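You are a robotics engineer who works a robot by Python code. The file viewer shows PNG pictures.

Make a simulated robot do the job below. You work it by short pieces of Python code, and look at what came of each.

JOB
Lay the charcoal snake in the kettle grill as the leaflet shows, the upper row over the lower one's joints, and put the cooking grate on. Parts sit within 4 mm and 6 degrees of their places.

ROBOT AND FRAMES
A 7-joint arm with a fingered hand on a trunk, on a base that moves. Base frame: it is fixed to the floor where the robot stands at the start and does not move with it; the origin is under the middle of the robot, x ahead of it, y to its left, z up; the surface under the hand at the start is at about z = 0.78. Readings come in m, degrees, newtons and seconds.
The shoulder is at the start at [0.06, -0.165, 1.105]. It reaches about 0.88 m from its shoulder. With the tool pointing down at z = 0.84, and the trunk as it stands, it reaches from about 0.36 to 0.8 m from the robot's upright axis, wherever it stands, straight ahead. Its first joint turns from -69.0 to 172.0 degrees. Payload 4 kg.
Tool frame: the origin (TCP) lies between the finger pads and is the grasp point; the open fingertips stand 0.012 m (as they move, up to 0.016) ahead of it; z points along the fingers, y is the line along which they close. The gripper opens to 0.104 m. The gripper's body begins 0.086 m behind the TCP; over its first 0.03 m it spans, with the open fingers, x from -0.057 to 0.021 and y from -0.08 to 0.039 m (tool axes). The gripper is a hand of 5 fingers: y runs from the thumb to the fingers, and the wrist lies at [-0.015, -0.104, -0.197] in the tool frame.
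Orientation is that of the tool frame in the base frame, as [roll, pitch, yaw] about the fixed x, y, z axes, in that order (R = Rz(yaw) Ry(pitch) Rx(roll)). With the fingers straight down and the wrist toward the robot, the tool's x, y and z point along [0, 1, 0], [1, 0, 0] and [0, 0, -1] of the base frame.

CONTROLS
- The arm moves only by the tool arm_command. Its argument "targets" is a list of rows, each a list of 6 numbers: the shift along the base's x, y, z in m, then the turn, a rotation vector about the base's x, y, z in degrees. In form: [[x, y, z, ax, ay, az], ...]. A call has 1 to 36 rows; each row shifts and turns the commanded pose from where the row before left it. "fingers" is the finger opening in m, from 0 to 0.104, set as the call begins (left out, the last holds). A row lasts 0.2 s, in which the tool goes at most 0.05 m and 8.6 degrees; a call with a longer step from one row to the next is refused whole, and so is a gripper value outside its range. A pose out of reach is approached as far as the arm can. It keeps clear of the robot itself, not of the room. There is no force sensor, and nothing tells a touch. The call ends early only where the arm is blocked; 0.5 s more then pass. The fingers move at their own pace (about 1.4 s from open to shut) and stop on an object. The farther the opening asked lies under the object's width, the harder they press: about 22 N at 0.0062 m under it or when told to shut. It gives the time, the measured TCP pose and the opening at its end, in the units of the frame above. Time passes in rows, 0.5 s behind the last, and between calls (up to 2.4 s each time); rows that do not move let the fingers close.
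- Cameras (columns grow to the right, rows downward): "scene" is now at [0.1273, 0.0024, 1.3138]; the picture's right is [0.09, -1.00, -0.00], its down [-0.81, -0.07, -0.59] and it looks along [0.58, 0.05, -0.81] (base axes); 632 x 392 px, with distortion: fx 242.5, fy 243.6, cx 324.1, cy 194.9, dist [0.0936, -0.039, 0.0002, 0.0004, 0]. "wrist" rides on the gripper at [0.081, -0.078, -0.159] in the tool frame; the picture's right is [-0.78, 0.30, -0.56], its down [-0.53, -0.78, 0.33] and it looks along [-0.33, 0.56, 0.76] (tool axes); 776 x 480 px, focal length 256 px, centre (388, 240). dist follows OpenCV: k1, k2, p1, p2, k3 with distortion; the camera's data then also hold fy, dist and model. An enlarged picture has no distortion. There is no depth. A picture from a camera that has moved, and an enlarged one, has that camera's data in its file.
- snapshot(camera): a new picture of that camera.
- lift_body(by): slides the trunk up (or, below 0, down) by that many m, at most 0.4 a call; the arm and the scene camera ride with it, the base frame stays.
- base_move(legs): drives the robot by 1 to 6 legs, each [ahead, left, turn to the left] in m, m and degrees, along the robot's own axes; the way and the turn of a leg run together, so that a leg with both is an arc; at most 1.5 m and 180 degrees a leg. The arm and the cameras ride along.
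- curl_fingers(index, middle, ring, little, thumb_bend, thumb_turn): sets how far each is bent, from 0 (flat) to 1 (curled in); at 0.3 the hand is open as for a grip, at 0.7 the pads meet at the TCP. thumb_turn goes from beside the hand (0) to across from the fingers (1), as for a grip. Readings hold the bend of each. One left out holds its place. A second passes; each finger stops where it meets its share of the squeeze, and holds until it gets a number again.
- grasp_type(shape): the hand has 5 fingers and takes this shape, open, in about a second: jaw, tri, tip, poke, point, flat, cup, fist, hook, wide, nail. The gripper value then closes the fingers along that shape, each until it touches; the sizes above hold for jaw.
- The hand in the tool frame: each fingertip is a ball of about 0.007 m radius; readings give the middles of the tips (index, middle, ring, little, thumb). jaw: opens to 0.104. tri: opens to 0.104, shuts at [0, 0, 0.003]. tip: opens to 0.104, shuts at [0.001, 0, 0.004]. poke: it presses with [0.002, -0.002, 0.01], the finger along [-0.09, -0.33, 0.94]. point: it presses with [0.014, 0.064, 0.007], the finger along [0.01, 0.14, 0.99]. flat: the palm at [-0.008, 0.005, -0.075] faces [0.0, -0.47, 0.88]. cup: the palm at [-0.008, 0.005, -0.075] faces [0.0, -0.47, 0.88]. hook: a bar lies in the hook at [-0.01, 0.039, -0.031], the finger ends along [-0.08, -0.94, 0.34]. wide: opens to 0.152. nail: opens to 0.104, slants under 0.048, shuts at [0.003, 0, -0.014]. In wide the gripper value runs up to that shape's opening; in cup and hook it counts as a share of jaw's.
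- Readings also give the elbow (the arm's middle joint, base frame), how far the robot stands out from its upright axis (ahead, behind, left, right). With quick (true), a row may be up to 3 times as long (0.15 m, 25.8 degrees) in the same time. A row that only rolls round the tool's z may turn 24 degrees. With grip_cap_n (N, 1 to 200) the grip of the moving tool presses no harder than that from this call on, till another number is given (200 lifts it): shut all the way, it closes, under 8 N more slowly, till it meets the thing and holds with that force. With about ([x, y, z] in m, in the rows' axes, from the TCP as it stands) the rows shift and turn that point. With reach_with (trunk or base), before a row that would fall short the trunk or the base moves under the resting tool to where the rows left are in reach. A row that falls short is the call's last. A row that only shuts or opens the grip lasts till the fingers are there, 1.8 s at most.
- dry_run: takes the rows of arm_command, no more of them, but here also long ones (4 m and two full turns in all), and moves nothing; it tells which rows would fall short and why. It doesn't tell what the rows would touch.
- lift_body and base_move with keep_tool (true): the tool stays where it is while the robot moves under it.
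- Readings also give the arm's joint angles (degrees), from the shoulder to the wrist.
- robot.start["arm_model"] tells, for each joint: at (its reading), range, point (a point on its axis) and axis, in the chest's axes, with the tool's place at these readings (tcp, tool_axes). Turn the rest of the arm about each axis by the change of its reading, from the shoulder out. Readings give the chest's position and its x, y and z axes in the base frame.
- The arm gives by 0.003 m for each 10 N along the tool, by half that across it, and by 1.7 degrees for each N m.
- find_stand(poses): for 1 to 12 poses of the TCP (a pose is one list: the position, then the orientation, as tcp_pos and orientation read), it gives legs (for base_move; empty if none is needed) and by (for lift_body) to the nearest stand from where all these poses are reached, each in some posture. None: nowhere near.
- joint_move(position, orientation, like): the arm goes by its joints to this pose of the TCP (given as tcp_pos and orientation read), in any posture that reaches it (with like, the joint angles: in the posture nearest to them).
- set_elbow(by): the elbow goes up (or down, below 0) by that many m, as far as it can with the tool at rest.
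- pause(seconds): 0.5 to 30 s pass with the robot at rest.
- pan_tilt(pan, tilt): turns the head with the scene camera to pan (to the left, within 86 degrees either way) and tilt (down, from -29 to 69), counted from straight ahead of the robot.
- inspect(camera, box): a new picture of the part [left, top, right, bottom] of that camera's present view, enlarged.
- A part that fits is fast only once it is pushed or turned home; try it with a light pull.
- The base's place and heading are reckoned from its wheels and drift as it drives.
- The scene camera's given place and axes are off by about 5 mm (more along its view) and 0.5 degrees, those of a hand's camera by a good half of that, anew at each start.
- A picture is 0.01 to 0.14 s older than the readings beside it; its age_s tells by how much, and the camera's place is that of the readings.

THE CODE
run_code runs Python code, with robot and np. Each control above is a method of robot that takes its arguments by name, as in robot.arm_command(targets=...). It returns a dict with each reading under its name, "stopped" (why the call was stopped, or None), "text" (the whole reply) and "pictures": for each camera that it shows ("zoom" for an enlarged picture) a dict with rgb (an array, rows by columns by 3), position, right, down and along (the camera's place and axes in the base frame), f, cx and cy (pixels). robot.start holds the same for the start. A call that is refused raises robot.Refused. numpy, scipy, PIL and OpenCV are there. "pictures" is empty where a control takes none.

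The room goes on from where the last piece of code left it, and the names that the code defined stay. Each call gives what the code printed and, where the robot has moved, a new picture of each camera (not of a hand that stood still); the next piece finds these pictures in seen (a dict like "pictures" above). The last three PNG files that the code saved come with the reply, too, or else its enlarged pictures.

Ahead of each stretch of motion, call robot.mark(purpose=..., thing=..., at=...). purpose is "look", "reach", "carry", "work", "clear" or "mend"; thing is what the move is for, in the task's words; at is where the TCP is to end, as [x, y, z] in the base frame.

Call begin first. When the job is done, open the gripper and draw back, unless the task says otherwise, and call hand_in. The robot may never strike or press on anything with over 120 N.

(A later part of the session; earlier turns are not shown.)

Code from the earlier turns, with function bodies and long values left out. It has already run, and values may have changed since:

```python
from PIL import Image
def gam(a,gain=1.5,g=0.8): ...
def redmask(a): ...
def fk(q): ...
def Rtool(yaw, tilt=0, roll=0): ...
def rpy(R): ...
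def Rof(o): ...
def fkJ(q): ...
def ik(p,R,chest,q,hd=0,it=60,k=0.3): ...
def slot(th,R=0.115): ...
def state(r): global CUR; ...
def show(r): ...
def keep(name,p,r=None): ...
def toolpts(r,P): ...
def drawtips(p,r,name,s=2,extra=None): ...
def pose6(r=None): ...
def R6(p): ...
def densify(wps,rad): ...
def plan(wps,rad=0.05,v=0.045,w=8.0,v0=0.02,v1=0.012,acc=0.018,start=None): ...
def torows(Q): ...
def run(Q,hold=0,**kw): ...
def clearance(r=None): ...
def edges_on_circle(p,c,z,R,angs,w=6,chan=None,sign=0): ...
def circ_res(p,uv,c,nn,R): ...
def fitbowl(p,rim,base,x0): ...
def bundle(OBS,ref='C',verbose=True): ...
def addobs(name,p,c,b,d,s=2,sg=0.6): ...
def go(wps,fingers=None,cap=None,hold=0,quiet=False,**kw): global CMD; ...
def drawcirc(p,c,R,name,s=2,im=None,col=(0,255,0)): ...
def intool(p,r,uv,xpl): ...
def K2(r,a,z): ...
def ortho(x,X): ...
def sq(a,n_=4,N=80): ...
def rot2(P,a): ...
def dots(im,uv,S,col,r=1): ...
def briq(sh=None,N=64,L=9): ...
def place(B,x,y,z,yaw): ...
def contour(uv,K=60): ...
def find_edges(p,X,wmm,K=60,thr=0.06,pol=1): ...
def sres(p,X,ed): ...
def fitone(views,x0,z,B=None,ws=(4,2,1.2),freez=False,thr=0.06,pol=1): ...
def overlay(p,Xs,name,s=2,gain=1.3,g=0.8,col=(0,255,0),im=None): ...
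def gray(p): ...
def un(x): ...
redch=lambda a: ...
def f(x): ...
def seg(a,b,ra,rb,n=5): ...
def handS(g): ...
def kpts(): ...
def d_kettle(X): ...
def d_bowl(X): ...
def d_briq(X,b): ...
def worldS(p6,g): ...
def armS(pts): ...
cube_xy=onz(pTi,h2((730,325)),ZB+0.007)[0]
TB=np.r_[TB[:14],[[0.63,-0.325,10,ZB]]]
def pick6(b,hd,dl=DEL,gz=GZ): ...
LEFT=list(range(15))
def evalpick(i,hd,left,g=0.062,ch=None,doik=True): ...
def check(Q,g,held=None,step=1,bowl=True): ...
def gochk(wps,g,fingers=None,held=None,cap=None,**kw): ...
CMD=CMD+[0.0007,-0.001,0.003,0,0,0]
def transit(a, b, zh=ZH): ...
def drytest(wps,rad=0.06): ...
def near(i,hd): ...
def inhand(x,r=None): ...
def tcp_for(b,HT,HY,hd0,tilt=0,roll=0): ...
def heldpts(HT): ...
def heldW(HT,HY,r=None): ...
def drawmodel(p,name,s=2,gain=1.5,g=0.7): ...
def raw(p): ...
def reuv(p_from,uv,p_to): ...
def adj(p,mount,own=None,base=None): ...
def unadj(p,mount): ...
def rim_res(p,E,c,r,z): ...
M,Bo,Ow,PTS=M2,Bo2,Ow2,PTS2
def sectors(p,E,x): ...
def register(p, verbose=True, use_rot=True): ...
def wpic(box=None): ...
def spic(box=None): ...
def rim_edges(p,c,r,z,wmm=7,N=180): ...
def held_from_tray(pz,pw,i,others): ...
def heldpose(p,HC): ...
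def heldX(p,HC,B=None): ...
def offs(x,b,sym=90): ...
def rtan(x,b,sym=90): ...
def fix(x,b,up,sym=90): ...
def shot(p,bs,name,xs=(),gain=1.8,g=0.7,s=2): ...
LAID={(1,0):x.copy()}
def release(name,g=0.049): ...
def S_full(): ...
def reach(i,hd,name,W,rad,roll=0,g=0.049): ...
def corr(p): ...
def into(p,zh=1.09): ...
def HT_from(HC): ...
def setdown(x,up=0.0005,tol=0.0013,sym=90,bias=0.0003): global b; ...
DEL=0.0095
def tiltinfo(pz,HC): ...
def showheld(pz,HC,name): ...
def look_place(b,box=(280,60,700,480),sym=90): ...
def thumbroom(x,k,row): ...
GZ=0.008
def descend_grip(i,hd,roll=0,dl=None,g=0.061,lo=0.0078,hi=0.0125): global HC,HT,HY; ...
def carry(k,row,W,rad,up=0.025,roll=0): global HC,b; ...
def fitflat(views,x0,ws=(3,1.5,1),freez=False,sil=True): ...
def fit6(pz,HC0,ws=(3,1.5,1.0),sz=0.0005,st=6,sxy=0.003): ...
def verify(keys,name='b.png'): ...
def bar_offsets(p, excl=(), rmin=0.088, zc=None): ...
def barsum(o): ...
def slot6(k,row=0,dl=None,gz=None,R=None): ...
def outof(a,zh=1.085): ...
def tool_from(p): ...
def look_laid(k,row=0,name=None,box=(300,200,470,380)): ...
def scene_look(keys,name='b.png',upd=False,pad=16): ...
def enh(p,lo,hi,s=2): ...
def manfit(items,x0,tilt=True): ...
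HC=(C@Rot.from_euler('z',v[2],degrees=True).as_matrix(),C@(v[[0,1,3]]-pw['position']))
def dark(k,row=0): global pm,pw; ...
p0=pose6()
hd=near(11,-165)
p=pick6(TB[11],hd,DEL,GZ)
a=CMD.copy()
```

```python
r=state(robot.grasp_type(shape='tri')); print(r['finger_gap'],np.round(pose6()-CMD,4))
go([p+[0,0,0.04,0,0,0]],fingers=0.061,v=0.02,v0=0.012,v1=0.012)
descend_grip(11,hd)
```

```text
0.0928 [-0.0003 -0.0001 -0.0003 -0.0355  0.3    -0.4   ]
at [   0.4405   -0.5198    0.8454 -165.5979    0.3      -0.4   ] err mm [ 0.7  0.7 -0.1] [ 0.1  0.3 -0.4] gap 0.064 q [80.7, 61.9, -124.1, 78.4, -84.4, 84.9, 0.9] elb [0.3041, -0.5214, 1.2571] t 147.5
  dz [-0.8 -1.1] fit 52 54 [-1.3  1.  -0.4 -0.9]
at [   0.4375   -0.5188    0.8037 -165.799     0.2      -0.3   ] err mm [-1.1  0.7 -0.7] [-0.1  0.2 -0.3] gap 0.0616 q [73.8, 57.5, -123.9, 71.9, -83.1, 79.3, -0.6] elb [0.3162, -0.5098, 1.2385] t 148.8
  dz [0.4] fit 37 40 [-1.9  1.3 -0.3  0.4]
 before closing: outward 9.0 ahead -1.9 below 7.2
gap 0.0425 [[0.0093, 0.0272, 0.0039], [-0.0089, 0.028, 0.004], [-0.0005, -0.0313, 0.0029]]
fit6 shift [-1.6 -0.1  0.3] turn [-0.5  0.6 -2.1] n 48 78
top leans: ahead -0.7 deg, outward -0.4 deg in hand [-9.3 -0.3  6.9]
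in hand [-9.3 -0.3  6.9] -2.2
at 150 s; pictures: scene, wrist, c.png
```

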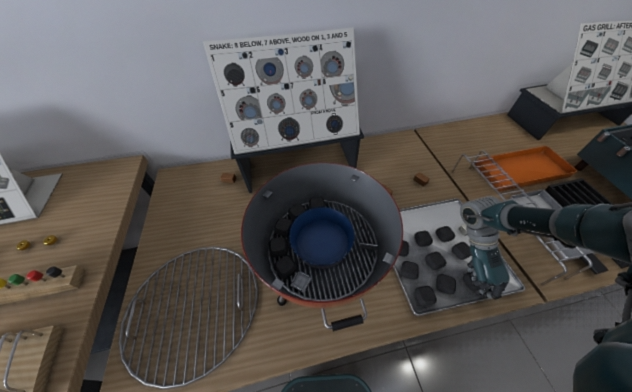

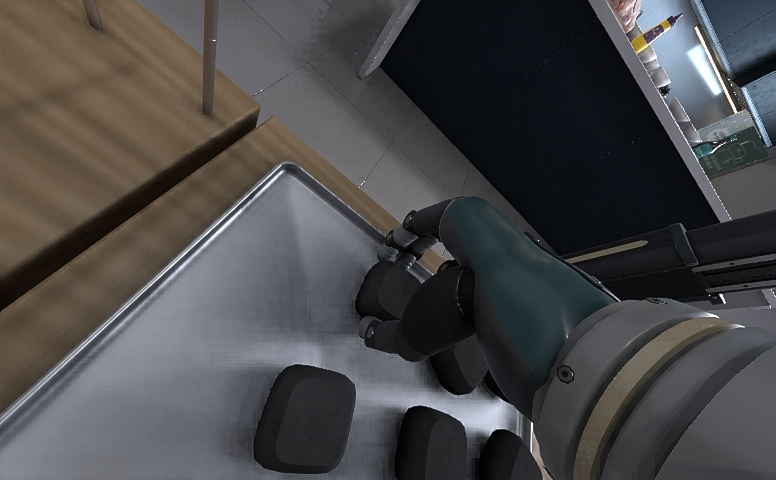

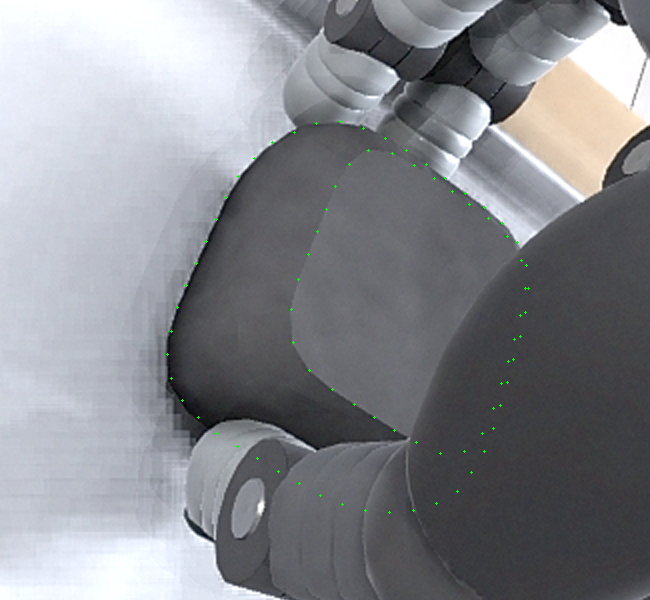

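```python
x=carry(6,0,lambda a,p:[np.r_[a[:2],1.07,a[3],0,0],[0.54,-0.31,1.09,-135,0,0]]+into(p),[0.14,0.08,0.05,0.03],up=0.025)
```

```text
rows 20 ik 6 hand 9 arm 79 held 24 bowl 29 | every row is in reach | q [  90.    7. -120.   65.  -84.  100.  -12.]
at [   0.6311   -0.1344    0.9611 -112.8993    0.4      -0.1   ] err mm [-1.1  1.4  1.2] [ 0.1  0.4 -0.1] gap 0.041 q [90.9, 6.7, -120.5, 65.6, -83.1, 99.6, -11.1] elb [0.4758, -0.2533, 1.3] t 154.6
0.041 [0.0796, -0.0639, 1.3049]
fit6 shift [-0.6  1.3  0.1] turn [ 0.4 -3.  -4.5] n 44 68
top leans: ahead 0.5 deg, outward -3.2 deg in hand [-10.3  -1.3   6.8]
held - place: radial 1.1, along snake -3.1, yaw -4.4, z 25.5 | reg [ 1.  -0.2  0.9]
thumb room 1.2 kettle 8.7 bowl 10.6
neighbour by hand camera: radial 0.3, along snake -0.8, yaw 1.6, z 0.0
at 155 s; pictures: scene, wrist, a.png, b.png
```

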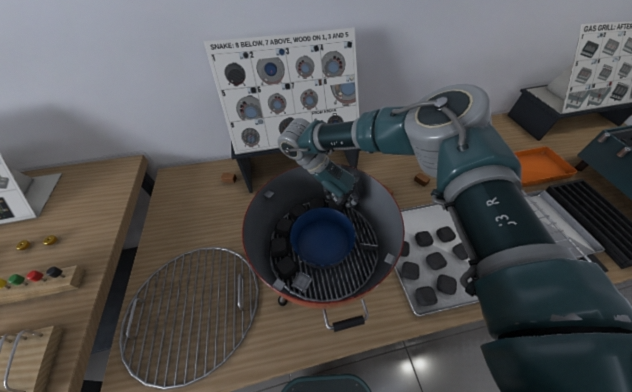

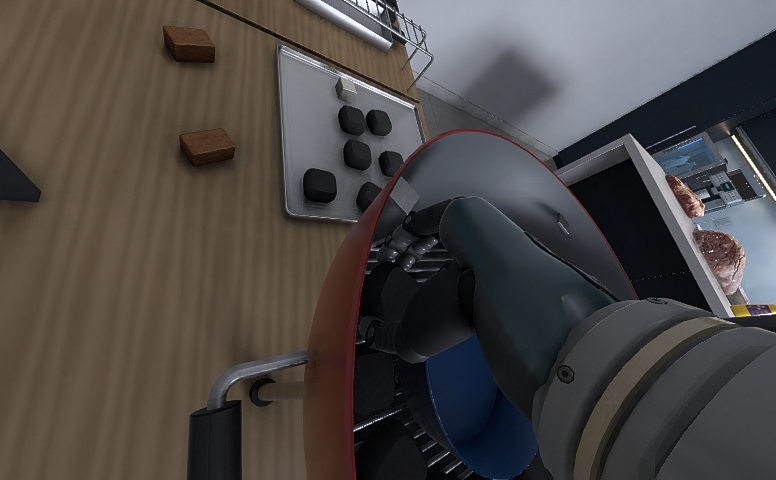

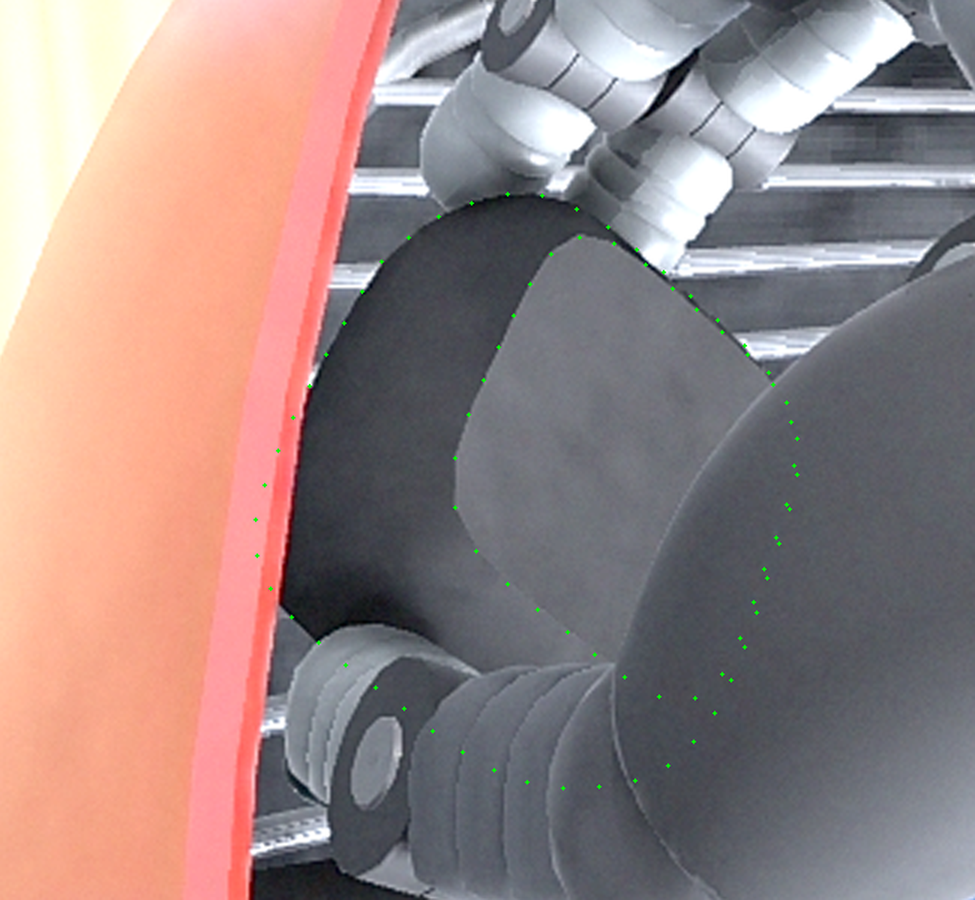

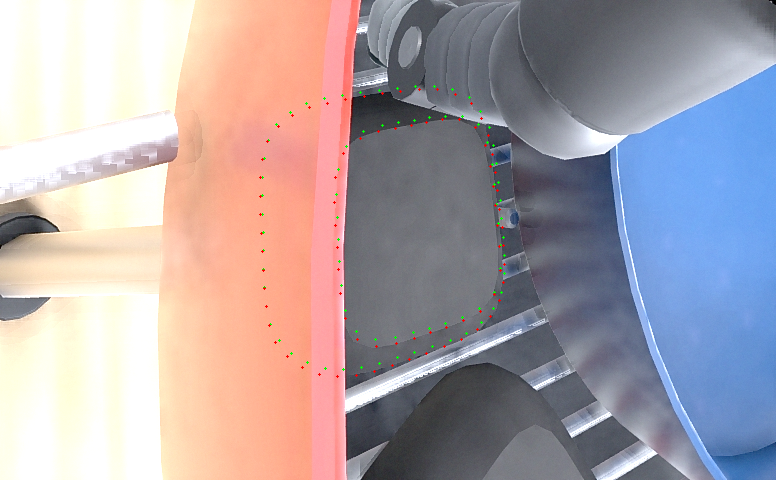

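```python
x=setdown(x)
dark(6)
pz=wpic((300,200,470,380)); H2=fit6(pz,HC,ws=(3,1.5,1)); tiltinfo(pz,H2); showheld(pz,H2,'c.png')
xs=scene_look([(5,0),(6,0)])
```

```text
at [   0.6294   -0.1364    0.9344 -108.6995    0.3      -0.1   ] err mm [-0.4  2.  -0.5] [-0.1  0.3 -0.1] gap 0.041 q [89.0, 6.9, -122.0, 66.6, -86.2, 96.6, -13.2] elb [0.4752, -0.2538, 1.2882] t 155.6
held - place: radial 0.1, along snake 3.4, yaw -0.1, z -0.6 | reg [ 2.2 -0.5  0.3]
at [   0.6296   -0.1344    0.9374 -108.699     0.3      -0.2   ] err mm [-1.4  1.2  1.3] [-0.2  0.3 -0.2] gap 0.041 q [89.0, 6.4, -121.9, 66.0, -86.0, 96.8, -13.4] elb [0.4739, -0.2521, 1.2858] t 156.2
held - place: radial -0.5, along snake -0.7, yaw -0.2, z 0.9 | reg [ 1.7  0.2 -1.1]
fit6 shift [ 0.7 -0.2  0. ] turn [-0.4 -2.8  1.5] n 18 54
top leans: ahead 1.2 deg, outward -5.8 deg in hand [-9.6 -1.3  6.8]
(5, 0) radial 0.4, along snake 0.1, yaw 1.3, z 0.0
(6, 0) radial 0.1, along snake 0.3, yaw -0.3, z -0.0
at 156 s; pictures: scene, wrist, a.png, c.png, b.png
```

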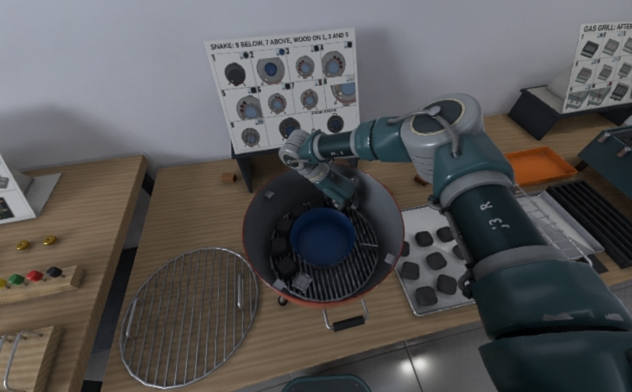

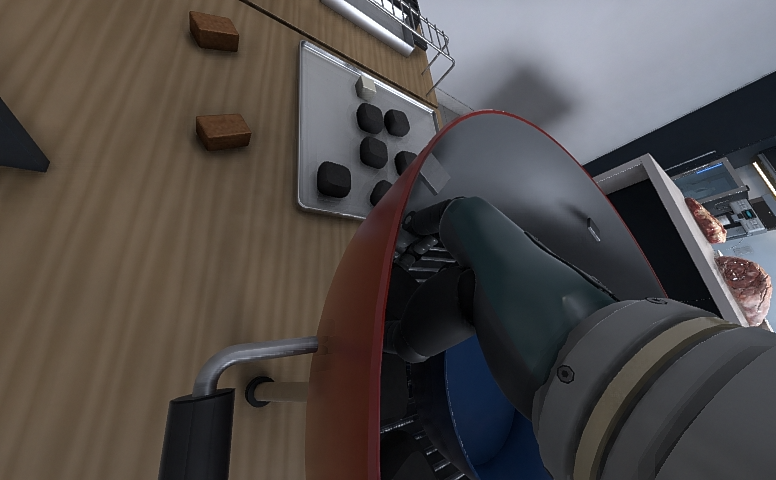

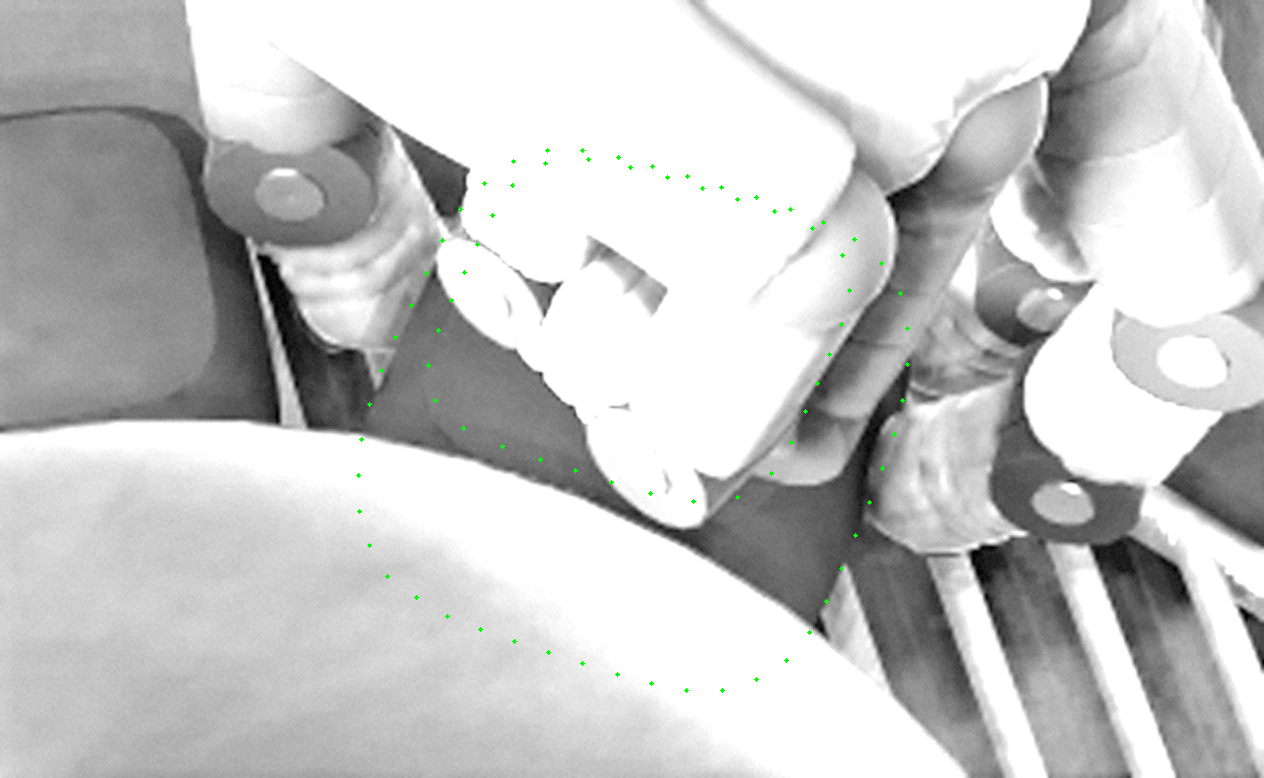

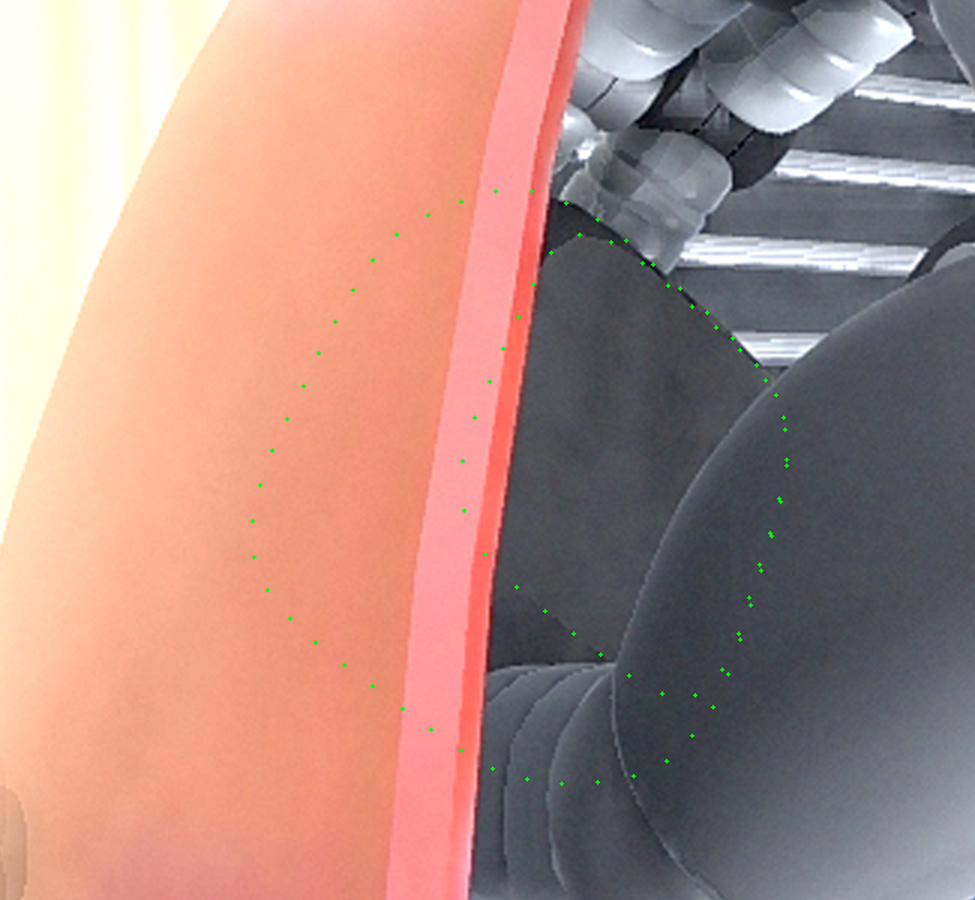

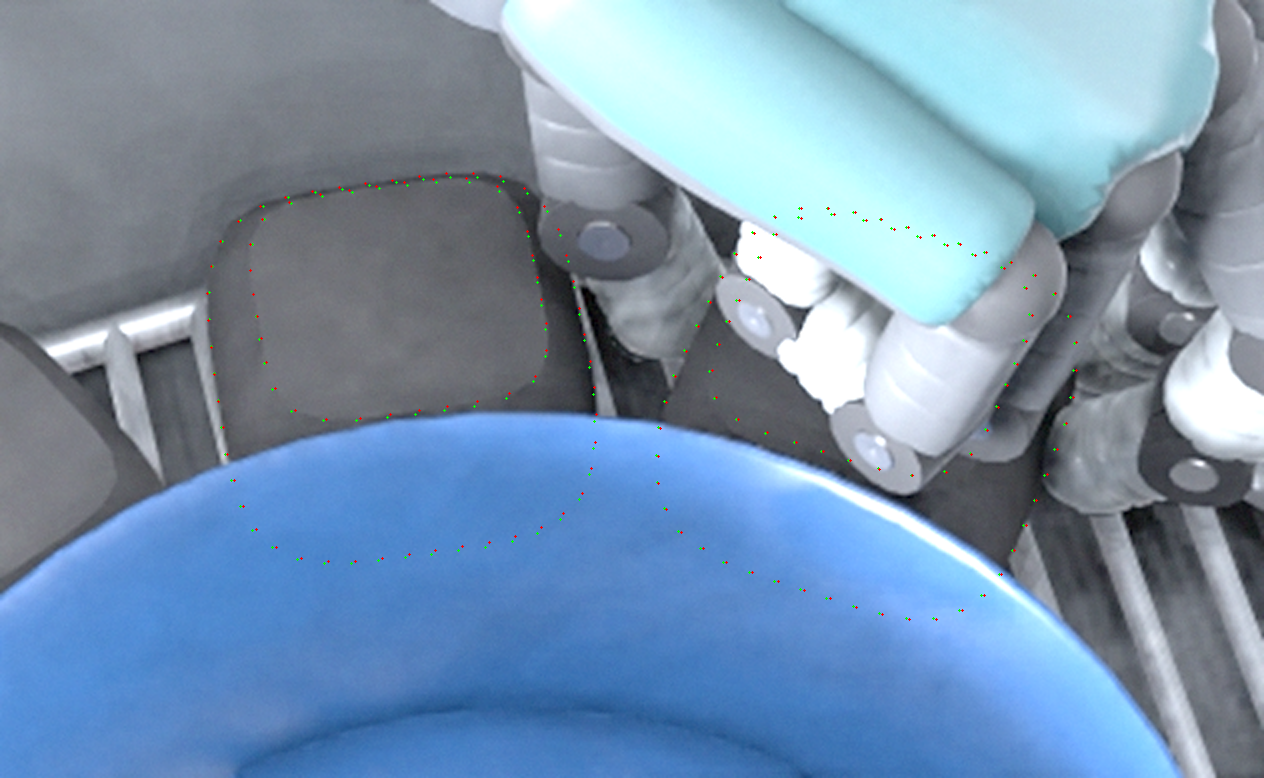

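```python
release('briquette 6 of the lower row',0.0485)
LAID[6,0]=slot6(6,0)[0].copy()
xs=scene_look([(5,0),(6,0)])
# pairwise table of pick clearances
OPT={}
for i in LEFT:
    for m in range(-3,2):
        h=near(i,0)+90*m
        if not(-222<h<48): continue
        p_=pick6(TB[i],h); X,r_=worldS(p_,0.061)
        dn={j:(d_briq(X,TB[j])-r_).min() for j in LEFT if j!=i and np.linalg.norm(TB[j,:2]-TB[i,:2])<0.12}
        dc=(np.linalg.norm(X-[*cube_xy[:2],0.795],axis=1)-r_-0.021).min()
        dks=[]
        for ro in (-12,0,12):
            pr=p_.copy(); pr[5]=ro; Xr,rr=worldS(pr,0.061); dks.append(min((d_kettle(Xr+[0,0,hh])-rr).min() for hh in (0,0.03,0.06,0.1,0.15,0.2)))
        OPT[i,round(h)]=(h,dn,dc,dks)
        print(i,round(h),{j:round(v*1e3) for j,v in dn.items() if v<0.008},'cube',round(dc*1e3),'kettle',np.round(np.array(dks)*1e3))
print({k:np.round(v,4) for k,v in PTS.items()})
```

```text
released 0.0485 [[0.0096, 0.0306, 0.0039], [-0.0087, 0.0319, 0.0042], [0.0005, -0.033, 0.0032]]
(5, 0) radial 0.4, along snake 0.1, yaw 1.3, z 0.0
(6, 0) radial -1.4, along snake 1.0, yaw 0.2, z -0.0
3 -173 {8: 5} cube 119 kettle [112.  94.  60.]
3 -83 {4: 6} cube 88 kettle [-14. -19. -17.]
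3 7 {8: 6} cube 101 kettle [ 2. 32. 70.]
4 -166 {6: -5} cube 45 kettle [190. 157. 118.]
4 -76 {3: 5} cube 12 kettle [56. 58. 66.]
4 14 {6: -2} cube 44 kettle [ 89. 119. 155.]
6 -158 {4: -5} cube 40 kettle [190. 149. 109.]
6 -68 {} cube 23 kettle [ 76.  93. 115.]
6 22 {4: -4} cube 41 kettle [152. 177. 208.]
7 -196 {9: -1} cube 165 kettle [25.  7. -6.]
7 -106 {} cube 169 kettle [-60. -43. -41.]
7 -16 {9: 7} cube 176 kettle [-50. -11. -27.]
8 -163 {3: 5, 12: -1} cube 129 kettle [105.  64.  24.]
8 -73 {} cube 104 kettle [-16.   2.  25.]
8 17 {3: 7, 12: -2} cube 115 kettle [ 65.  88. 118.]
9 -197 {7: 8, 13: 4} cube 172 kettle [37. 19.  0.]
9 -107 {} cube 194 kettle [-46. -44. -43.]
9 -17 {7: -1} cube 199 kettle [-13. -29.  -6.]
12 -204 {} cube 147 kettle [132. 114.  95.]
12 -114 {} cube 171 kettle [15.  3. -1.]
12 -24 {8: -1} cube 152 kettle [10. 41. 80.]
13 -173 {9: 4} cube 189 kettle [ 49.   8. -31.]
13 -83 {12: -3} cube 217 kettle [-52. -30. -19.]
13 7 {9: 3} cube 223 kettle [44. 72. 79.]
14 -171 {} cube 191 kettle [44. 27. 12.]
14 -81 {} cube 175 kettle [-57. -48. -43.]
14 9 {} cube 189 kettle [-23. -20. -14.]
{'FLa': array([0.6034, 0.0542, 1.0159]), 'FLb': array([0.6186, 0.0428, 1.0167]), 'FRa': array([ 0.6549, -0.1661,  1.017 ]), 'FRb': array([ 0.6436, -0.1827,  1.0168]), 'NLa': array([0.3936, 0.0179, 1.0169]), 'NLb': array([0.3821, 0.0019, 1.0172]), 'NRa': array([ 0.4339, -0.2183,  1.0166]), 'NRb': array([ 0.4181, -0.2074,  1.0157]), 'pinF': array([ 0.5959, -0.0684,  0.9196]), 'pinL': array([ 0.4687, -0.0216,  0.92  ]), 'pinR': array([ 0.491 , -0.1549,  0.9201]), 's1': array([ 0.4439, -0.0171,  0.9162]), 's2': array([ 0.4256, -0.049 ,  0.9138]), 's3': array([ 0.3932, -0.03  ,  0.9147]), 's4': array([0.4117, 0.0021, 0.915 ]), 'stopI': array([ 0.4993, -0.1786,  0.9373]),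 'stopO': array([ 0.49  , -0.2214,  0.938 ])}
at 157 s; pictures: scene, wrist, b.png
```

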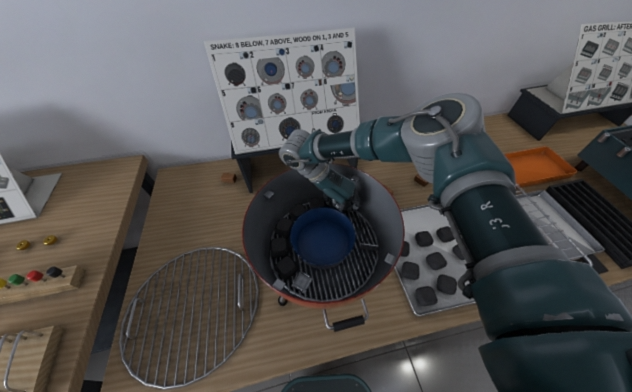

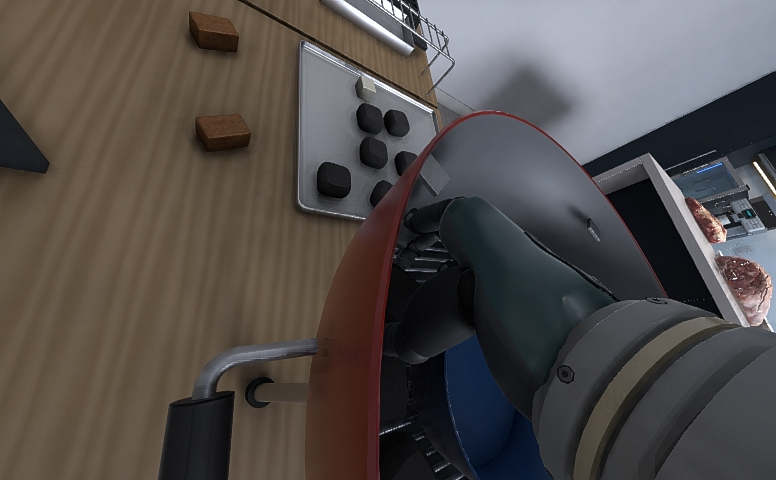

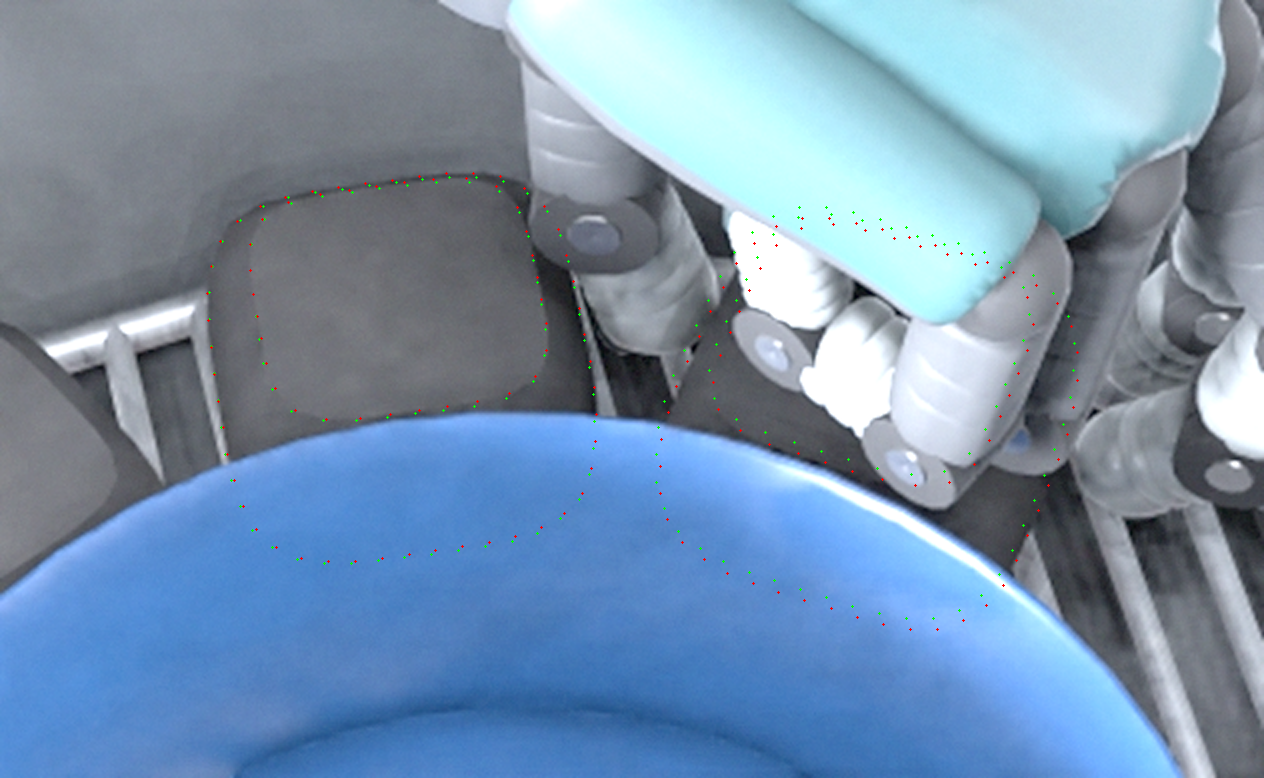

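```python
hd=reach(14,-171,'briquette 7 of the lower row',lambda a,p:outof(a)+[np.r_[p[:2]+[0,0.0],1.085,p[3]+8,0,0],np.r_[p[:2],0.97,p[3],0,0]],[0.006,0.03,0.05,0.07,0.05])
verify([(5,0),(6,0)])
```

```text
rows 17 ik 2 hand 6 arm 22 held 1000 bowl 12 | every row is in reach | q [  68.    9. -115.    7.  -71.  101.  -11.]
at [   0.6394   -0.3334    0.8455 -171.3995    0.3      -0.1   ] err mm [0.2 0.3 0. ] [ 0.   0.3 -0.1] gap 0.0489 q [68.2, 8.5, -119.4, 6.1, -67.1, 101.7, -11.6] elb [0.4483, -0.2623, 1.1682] t 161.8
(5, 0) radial 0.5, along snake 0.0, yaw 1.3, z 0.0
(6, 0) radial -1.7, along snake 1.1, yaw -0.5, z 0.0
at 162 s; pictures: scene, wrist, b.png
```

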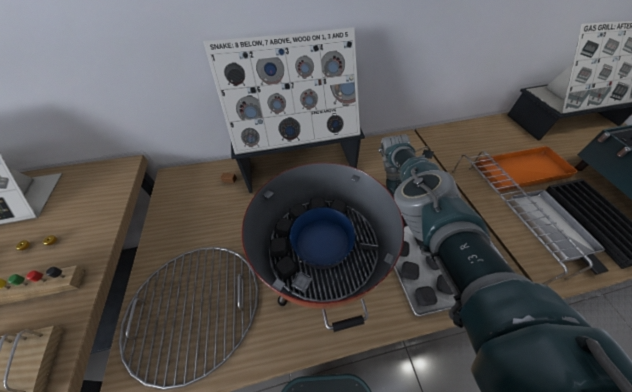

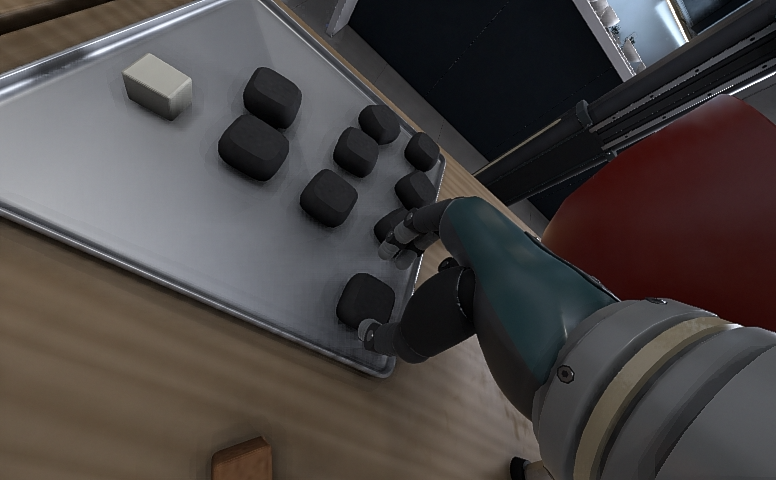

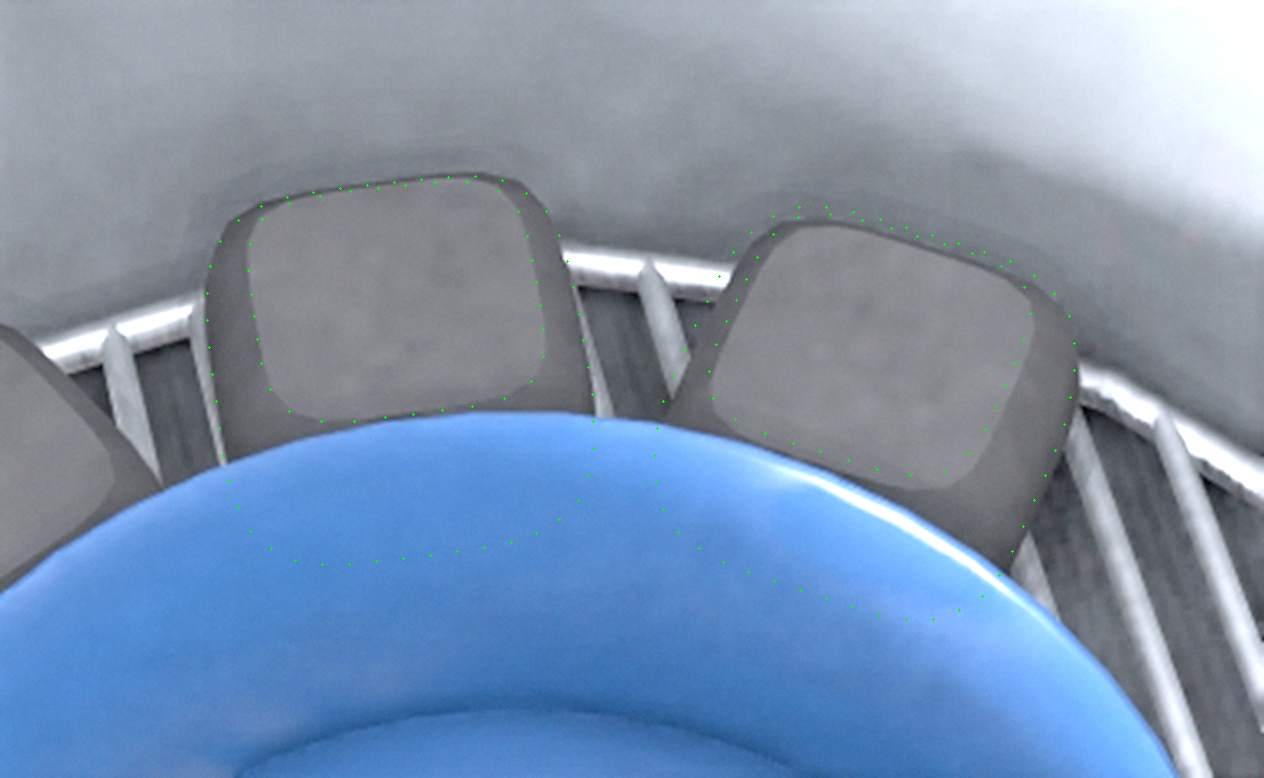

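```python
Wz_cube=wpic((100,35,220,135)); Wz_all=wpic((60,0,480,300))
pp=pick6(TB[14],hd); Q=plan([pp],start=CMD); print(check(Q,0.061), clearance())
Image.fromarray(Wz_cube['rgb']).save('a.png')
```

```text
rows 3 ik 22 hand 54 arm -8 held 1000 bowl 138 | would fall short: row 1, 2, 3 (row 1: the arm is stretched; short by 0.015 m and 0.0 degrees; the last pose is in reach with the trunk moved by -0.05 m; with reach_with the robot looks for a place from which the rows are in reach) | q [  64.    6. -114.    2.  -71.   99.  -13.]
False 0.07470876622139078
at 162 s; pictures: scene, wrist, a.png
```

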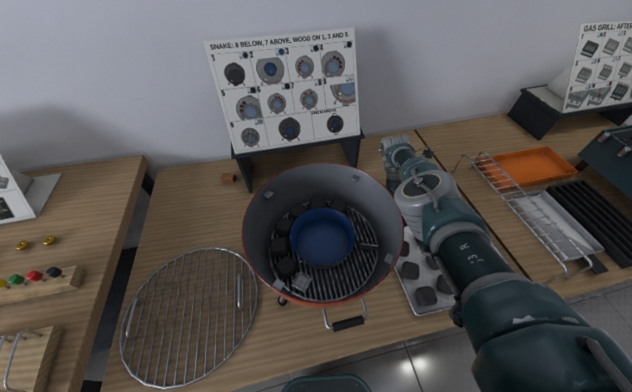

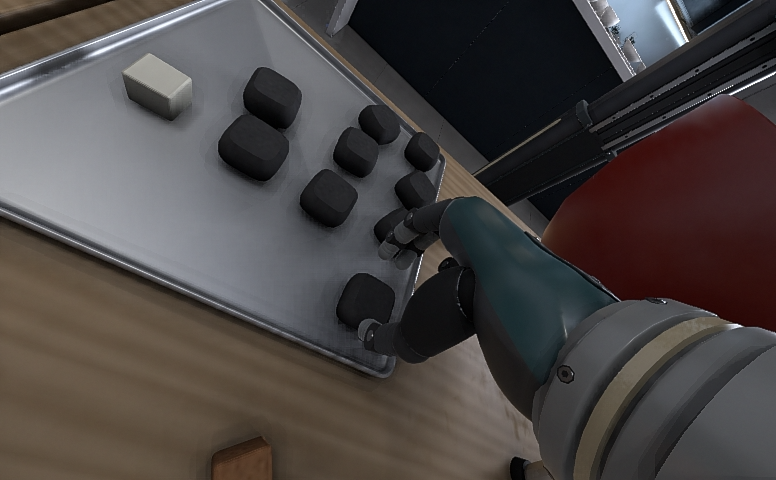

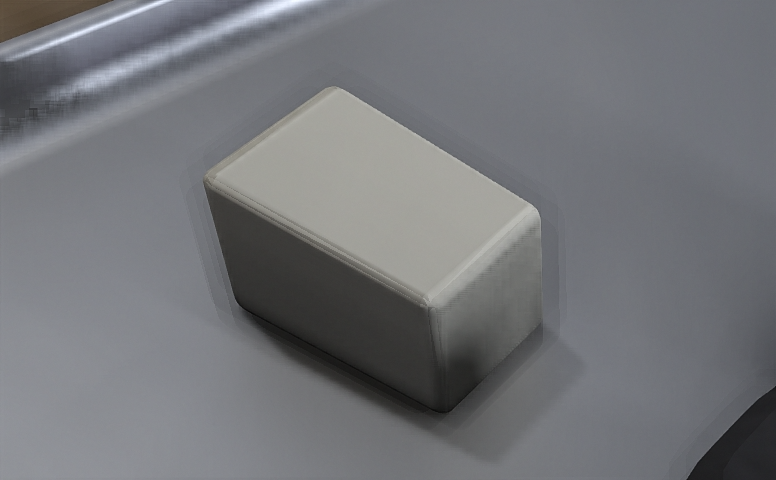

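```python
ch0=np.array(CUR['chest position']); q0=np.array(CUR['joint angles']); print(fkJ(q0)[2]+ch0)
def tryp(p,dch,q=None):
    q,e,pts=ik(p[:3],R6(p),ch0+dch,q0 if q is None else q,hd=-0.5,it=80,k=0.05); Xa,ra=armS(pts); X,r_=worldS(p,0.061)
    return 'ik %.0f arm %.0f hand %.0f'%(e*1e3,(d_kettle(Xa)-ra).min()*1e3,(d_kettle(X)-r_).min()*1e3),np.round(q),np.round(pts[3],3)
qb=np.array([73.8,40,-123.9,50,-83.1,79.3,-0.6])
for dch in ([0,0,0],[0,0,-0.05],[0,0,-0.08],[0,0,-0.12],[0,0,-0.16],[0.03,0,0],[0.03,-0.05,0],[0.04,-0.1,0],[0,-0.1,-0.05]):
    print(dch,*tryp(pp,np.array(dch),qb))
for ti,ro in ((-5,0),(-8,0),(-12,0),(0,-8),(-8,-8)):
    p_=pp.copy(); p_[4:]=ti,ro; print(ti,ro,*tryp(p_,np.zeros(3),qb))
for i,h in ((3,-173),(7,-196),(9,-197),(13,-173),(12,-204),(13,7),(8,17),(3,7),(4,-76),(6,-68)):
    print(i,h,*tryp(pick6(TB[i],near(i,h)),np.zeros(3),qb))
```

```text
[[ 0.1384 -0.1567  1.3053]
 [ 0.1384 -0.2267  1.3055]
 [ 0.1882 -0.3145  1.3195]
 [ 0.3133 -0.5121  1.3685]
 [ 0.3489 -0.4569  1.4496]
 [ 0.3985 -0.3114  1.6036]
 [ 0.4317 -0.3117  1.5598]]
[0, 0, 0] ik 493 arm 56 hand 64 [   4.  -19. -119.    2. -100.  102.  129.] [ 0.342 -0.396  1.092]
[0, 0, -0.05] ik 452 arm 28 hand 64 [   8.  -18. -120.    2.  -96.  107.  131.] [ 0.354 -0.402  1.059]
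[0, 0, -0.08] ik 430 arm 12 hand 64 [  11.  -17. -121.    2.  -93.  109.  133.] [ 0.361 -0.407  1.042]
[0, 0, -0.12] ik 406 arm -4 hand 64 [  16.  -15. -125.    2.  -88.  111.  135.] [ 0.371 -0.415  1.025]
[0, 0, -0.16] ik 386 arm -22 hand 64 [  22.  -14. -130.    2.  -82.  112.  137.] [ 0.381 -0.423  1.01 ]
[0.03, 0, 0] ik 447 arm 47 hand 64 [   2.  -18. -118.    2.  -99.  103.  131.] [ 0.36  -0.402  1.086]
[0.03, -0.05, 0] ik 442 arm 55 hand 64 [   4.  -21. -123.    2.  -95.  102.  137.] [ 0.374 -0.438  1.088]
[0.04, -0.1, 0] ik 430 arm 57 hand 64 [   7.  -23. -130.    2.  -90.  100.  143.] [ 0.397 -0.475  1.091]
[0, -0.1, -0.05] ik 451 arm 42 hand 64 [  14.  -23. -133.    2.  -86.  102.  142.] [ 0.383 -0.474  1.071]
-5 0 ik 466 arm 55 hand 53 [   2.  -18. -117.    2. -101.   99.  130.] [ 0.333 -0.402  1.089]
-8 0 ik 450 arm 55 hand 46 [   1.  -18. -116.    2. -101.   97.  131.] [ 0.328 -0.405  1.087]
-12 0 ik 428 arm 54 hand 38 [  -0.  -17. -115.    2. -102.   94.  131.] [ 0.321 -0.409  1.085]
0 -8 ik 509 arm 62 hand 73 [   4.  -17. -118.    2.  -94.  101.  123.] [ 0.337 -0.406  1.095]
-8 -8 ik 466 arm 63 hand 70 [   1.  -15. -116.    2.  -95.   95.  124.] [ 0.323 -0.416  1.092]
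3 -173 ik 429 arm 63 hand 100 [  -4.  -11. -111.    2. -102.  103.  125.] [ 0.295 -0.438  1.09 ]
7 -196 ik 233 arm 33 hand 46 [   7.   -3. -137.    2.  -67.   85. -172.] [ 0.31 -0.47  1.14]
9 -197 ik 160 arm 0 hand 38 [   1.    2. -135.    2.  -67.   83. -172.] [ 0.277 -0.489  1.138]
13 -173 ik 147 arm -18 hand 11 [ -20.   -3. -112.    2.  -92.   99.  144.] [ 0.218 -0.474  1.086]
12 -204 ik 179 arm 41 hand 133 [ -11.   12. -124.    2.  -66.   81. -172.] [ 0.219 -0.523  1.159]
13 7 ik 0 arm 138 hand 79 [ -50.   25. -115.   12. -160.   18.   19.] [ 0.127 -0.554  1.21 ]
8 17 ik 133 arm 123 hand 94 [ -33.   23. -117.    2. -105.    5.  -40.] [ 0.157 -0.55   1.199]
3 7 ik 209 arm 60 hand 40 [ -26.   12. -112.    2. -112.   18.  -34.] [ 0.182 -0.524  1.145]
4 -76 ik 280 arm 6 hand 61 [ -12.    2. -119.    2. -135.   68.   48.] [ 0.239 -0.492  1.118]
6 -68 ik 194 arm 47 hand 96 [ -23.   10. -114.    2. -135.   59.   45.] [ 0.191 -0.52   1.14 ]
at 162 s; pictures: none, as the robot has not moved
```

```python
q0=np.array(robot.start['arm_model']['at'],float); qnow=np.array(CUR['joint angles']); print(fkJ(qnow)[0]+ch0, pose6())
for dch in ([0,0,0],[0,0,-0.05],[0,0,-0.08],[0,0,-0.12],[0,0,-0.16],[0.03,0,0],[0.03,-0.05,0],[0.04,-0.1,0],[0,-0.1,-0.05]):
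    print(dch,*tryp(pp,np.array(dch),qb))
for ti,ro in ((-5,0),(-8,0),(-12,0),(0,-8),(-8,-8)):
    p_=pp.copy(); p_[4:]=ti,ro; print(ti,ro,*tryp(p_,np.zeros(3),qb))
for i,h in ((3,-173),(7,-196),(9,-197),(13,-173),(12,-204),(13,7),(8,17),(3,7),(4,-76),(6,-68)):
    print(i,h,*tryp(pick6(TB[i],near(i,h)),np.zeros(3),qb))
```

```text
[ 0.6419 -0.3275  0.8501] [   0.6394   -0.3334    0.8455 -171.3995    0.3      -0.1   ]
[0, 0, 0] ik 24 arm 8 hand 64 [  66.   14. -106.   19.  -79.   97.   -4.] [ 0.439 -0.296  1.165]
[0, 0, -0.05] ik 0 arm -1 hand 64 [  69.   14. -104.   17.  -82.  102.   -5.] [ 0.448 -0.293  1.133]
[0, 0, -0.08] ik 0 arm 13 hand 64 [  74.   20. -107.   30.  -78.  103.    1.] [ 0.448 -0.328  1.13 ]
[0, 0, -0.12] ik 0 arm 21 hand 64 [  79.   24. -109.   39.  -74.  104.    5.] [ 0.447 -0.352  1.121]
[0, 0, -0.16] ik 0 arm 25 hand 64 [  85.   27. -112.   45.  -71.  106.    8.] [ 0.446 -0.366  1.109]
[0.03, 0, 0] ik 0 arm 19 hand 64 [  65.   18. -104.   25.  -81.   96.   -1.] [ 0.463 -0.315  1.162]
[0.03, -0.05, 0] ik 0 arm 31 hand 64 [  65.   15. -104.   29.  -80.   96.    5.] [ 0.468 -0.349  1.163]
[0.04, -0.1, 0] ik 0 arm 47 hand 64 [  66.   14. -105.   36.  -78.   95.   13.] [ 0.481 -0.392  1.165]
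[0, -0.1, -0.05] ik 0 arm 26 hand 64 [  70.    8. -104.   22.  -78.  102.    6.] [ 0.454 -0.356  1.134]
-5 0 ik 0 arm 5 hand 53 [  64.   12. -101.   13.  -84.   94.   -8.] [ 0.439 -0.282  1.157]
-8 0 ik 0 arm 20 hand 46 [  66.   20. -102.   29.  -83.   90.    0.] [ 0.433 -0.328  1.17 ]
-12 0 ik 0 arm 28 hand 38 [  67.   25. -102.   40.  -84.   85.    6.] [ 0.425 -0.358  1.179]
0 -8 ik 33 arm 26 hand 73 [  66.   17. -106.   19.  -73.   98.  -10.] [ 0.437 -0.309  1.167]
-8 -8 ik 0 arm 31 hand 70 [  65.   18. -100.   21.  -78.   91.  -11.] [ 0.433 -0.319  1.165]
3 -173 ik 0 arm 78 hand 100 [  65.   31. -105.   35.  -81.   94.   -3.] [ 0.408 -0.386  1.174]
7 -196 ik 0 arm 57 hand 46 [  65.   36. -102.   53.  -71.   88.   28.] [ 0.392 -0.415  1.18 ]
9 -197 ik 0 arm 52 hand 38 [  62.   49. -102.   74.  -74.   82.   37.] [ 0.346 -0.471  1.192]
13 -173 ik 0 arm 25 hand 11 [  62.   56. -106.   91.  -89.   84.   29.] [ 0.315 -0.499  1.203]
12 -204 ik 0 arm 147 hand 133 [  59.   60. -100.   75.  -73.   81.   31.] [ 0.291 -0.515  1.208]
13 7 ik 87 arm 136 hand 79 [ -28.   69.  -23.  118. -164.   33. -118.] [ 0.091 -0.542  1.184]
8 17 ik 0 arm 165 hand 94 [  69.   74. -123.   97.   -4.  -10.   89.] [ 0.231 -0.551  1.257]
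3 7 ik 0 arm 121 hand 40 [  50.   67.  -93.   90. -148.   21. -123.] [ 0.25  -0.534  1.209]
4 -76 ik 0 arm 75 hand 61 [  68.   52. -112.   78. -136.   66.  -52.] [ 0.337 -0.488  1.215]
6 -68 ik 0 arm 110 hand 96 [  63.   64. -110.   89. -147.   62.  -54.] [ 0.278 -0.527  1.227]
at 162 s; pictures: none, as the robot has not moved
```

```python
robot.mark(purpose='reach',thing='briquette 7 of the lower row',at=list(map(float,pp[:3])))
r=state(robot.lift_body(by=-0.10,keep_tool=True)); print(r['stopped'],pose6(),r['joint angles'],r['elbow'],r['chest position'])
CMD=pose6()-np.array([0.0005,0.0005,0,0,0,0]); CMD[4:]=0
Q=plan([pp],start=CMD); print(check(Q,0.061), clearance())
```

```text
None [   0.6404   -0.3328    0.8469 -171.4       0.2       0.    ] [67.6, 6.5, -125.9, 1.4, -61.0, 102.8, -14.0] [0.4448, -0.2514, 1.159] [0.0796, -0.0662, 1.3017]
rows 3 ik 22 hand 53 arm -9 held 1000 bowl 138 | would fall short: row 1, 2, 3 (row 1: the arm is stretched; short by 0.014 m and 0.0 degrees; the last pose is in reach with the trunk moved by -0.05 m; with reach_with the robot looks for a place from which the rows are in reach) | q [  64.    6. -118.    2.  -67.   99.  -13.]
False 0.0715320429164246
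at 164 s; pictures: scene, wrist
```

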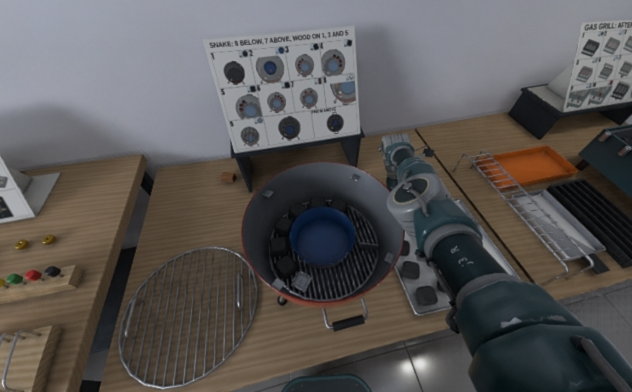

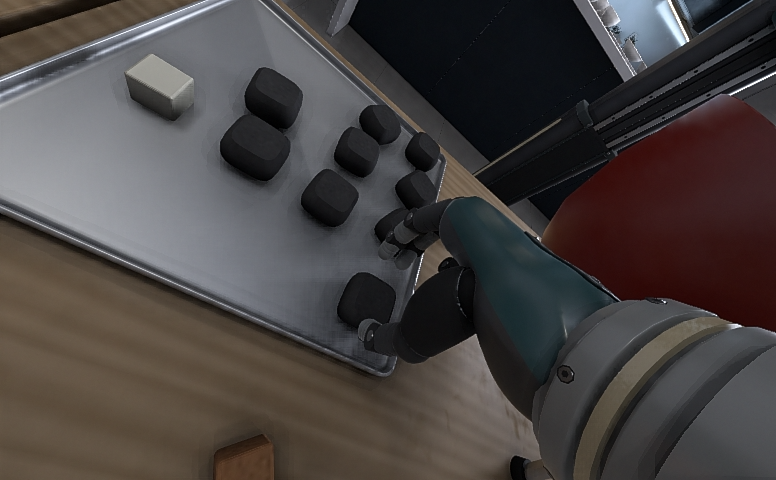

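```python
print(r['text'])
print(robot.dry_run(targets=[[0,0,0.02,0,0,0],[0,0,0.02,0,0,0]])['text'])
```

```text
clock: 164.4
tcp_pos: [0.6404, -0.3328, 0.8469]
orientation: [179.8, 0.0, -81.4]
finger_gap: 0.0489
shape: tri
bend: [0.52, 0.51, 0.95, 0.96, 0.51, 1.0]
fingertips: [[0.0096, 0.0306, 0.0039], [-0.0087, 0.0319, 0.0042], [-0.0251, -0.007, -0.0565], [-0.0366, -0.0078, -0.0618], [0.0005, -0.033, 0.0032]]
joint angles: [67.6, 6.5, -125.9, 1.4, -61.0, 102.8, -14.0]
elbow: [0.4448, -0.2514, 1.159]
out of reach, approached as far as the arm can: row 1
trunk travel left (down, up): [-0.796, 0.114]
robot x, y, heading: [0.0756, -0.0652, -0.5]
stands out: [0.722, 0.24, 0.24, 0.297]
chest position: [0.0796, -0.0662, 1.3017]
chest axes: [[1.0, -0.0069, -0.0034], [0.0069, 1.0, 0.002], [0.0034, -0.0021, 1.0]]
head pan, tilt: [-3.0, 51.9]
every row is in reach
fingertips at the last pose, as now bent (base frame): [[0.61, -0.346, 0.883], [0.606, -0.328, 0.883], [0.643, -0.307, 0.942], [0.642, -0.296, 0.948], [0.672, -0.328, 0.883]]
at 164 s; pictures: scene, wrist
```

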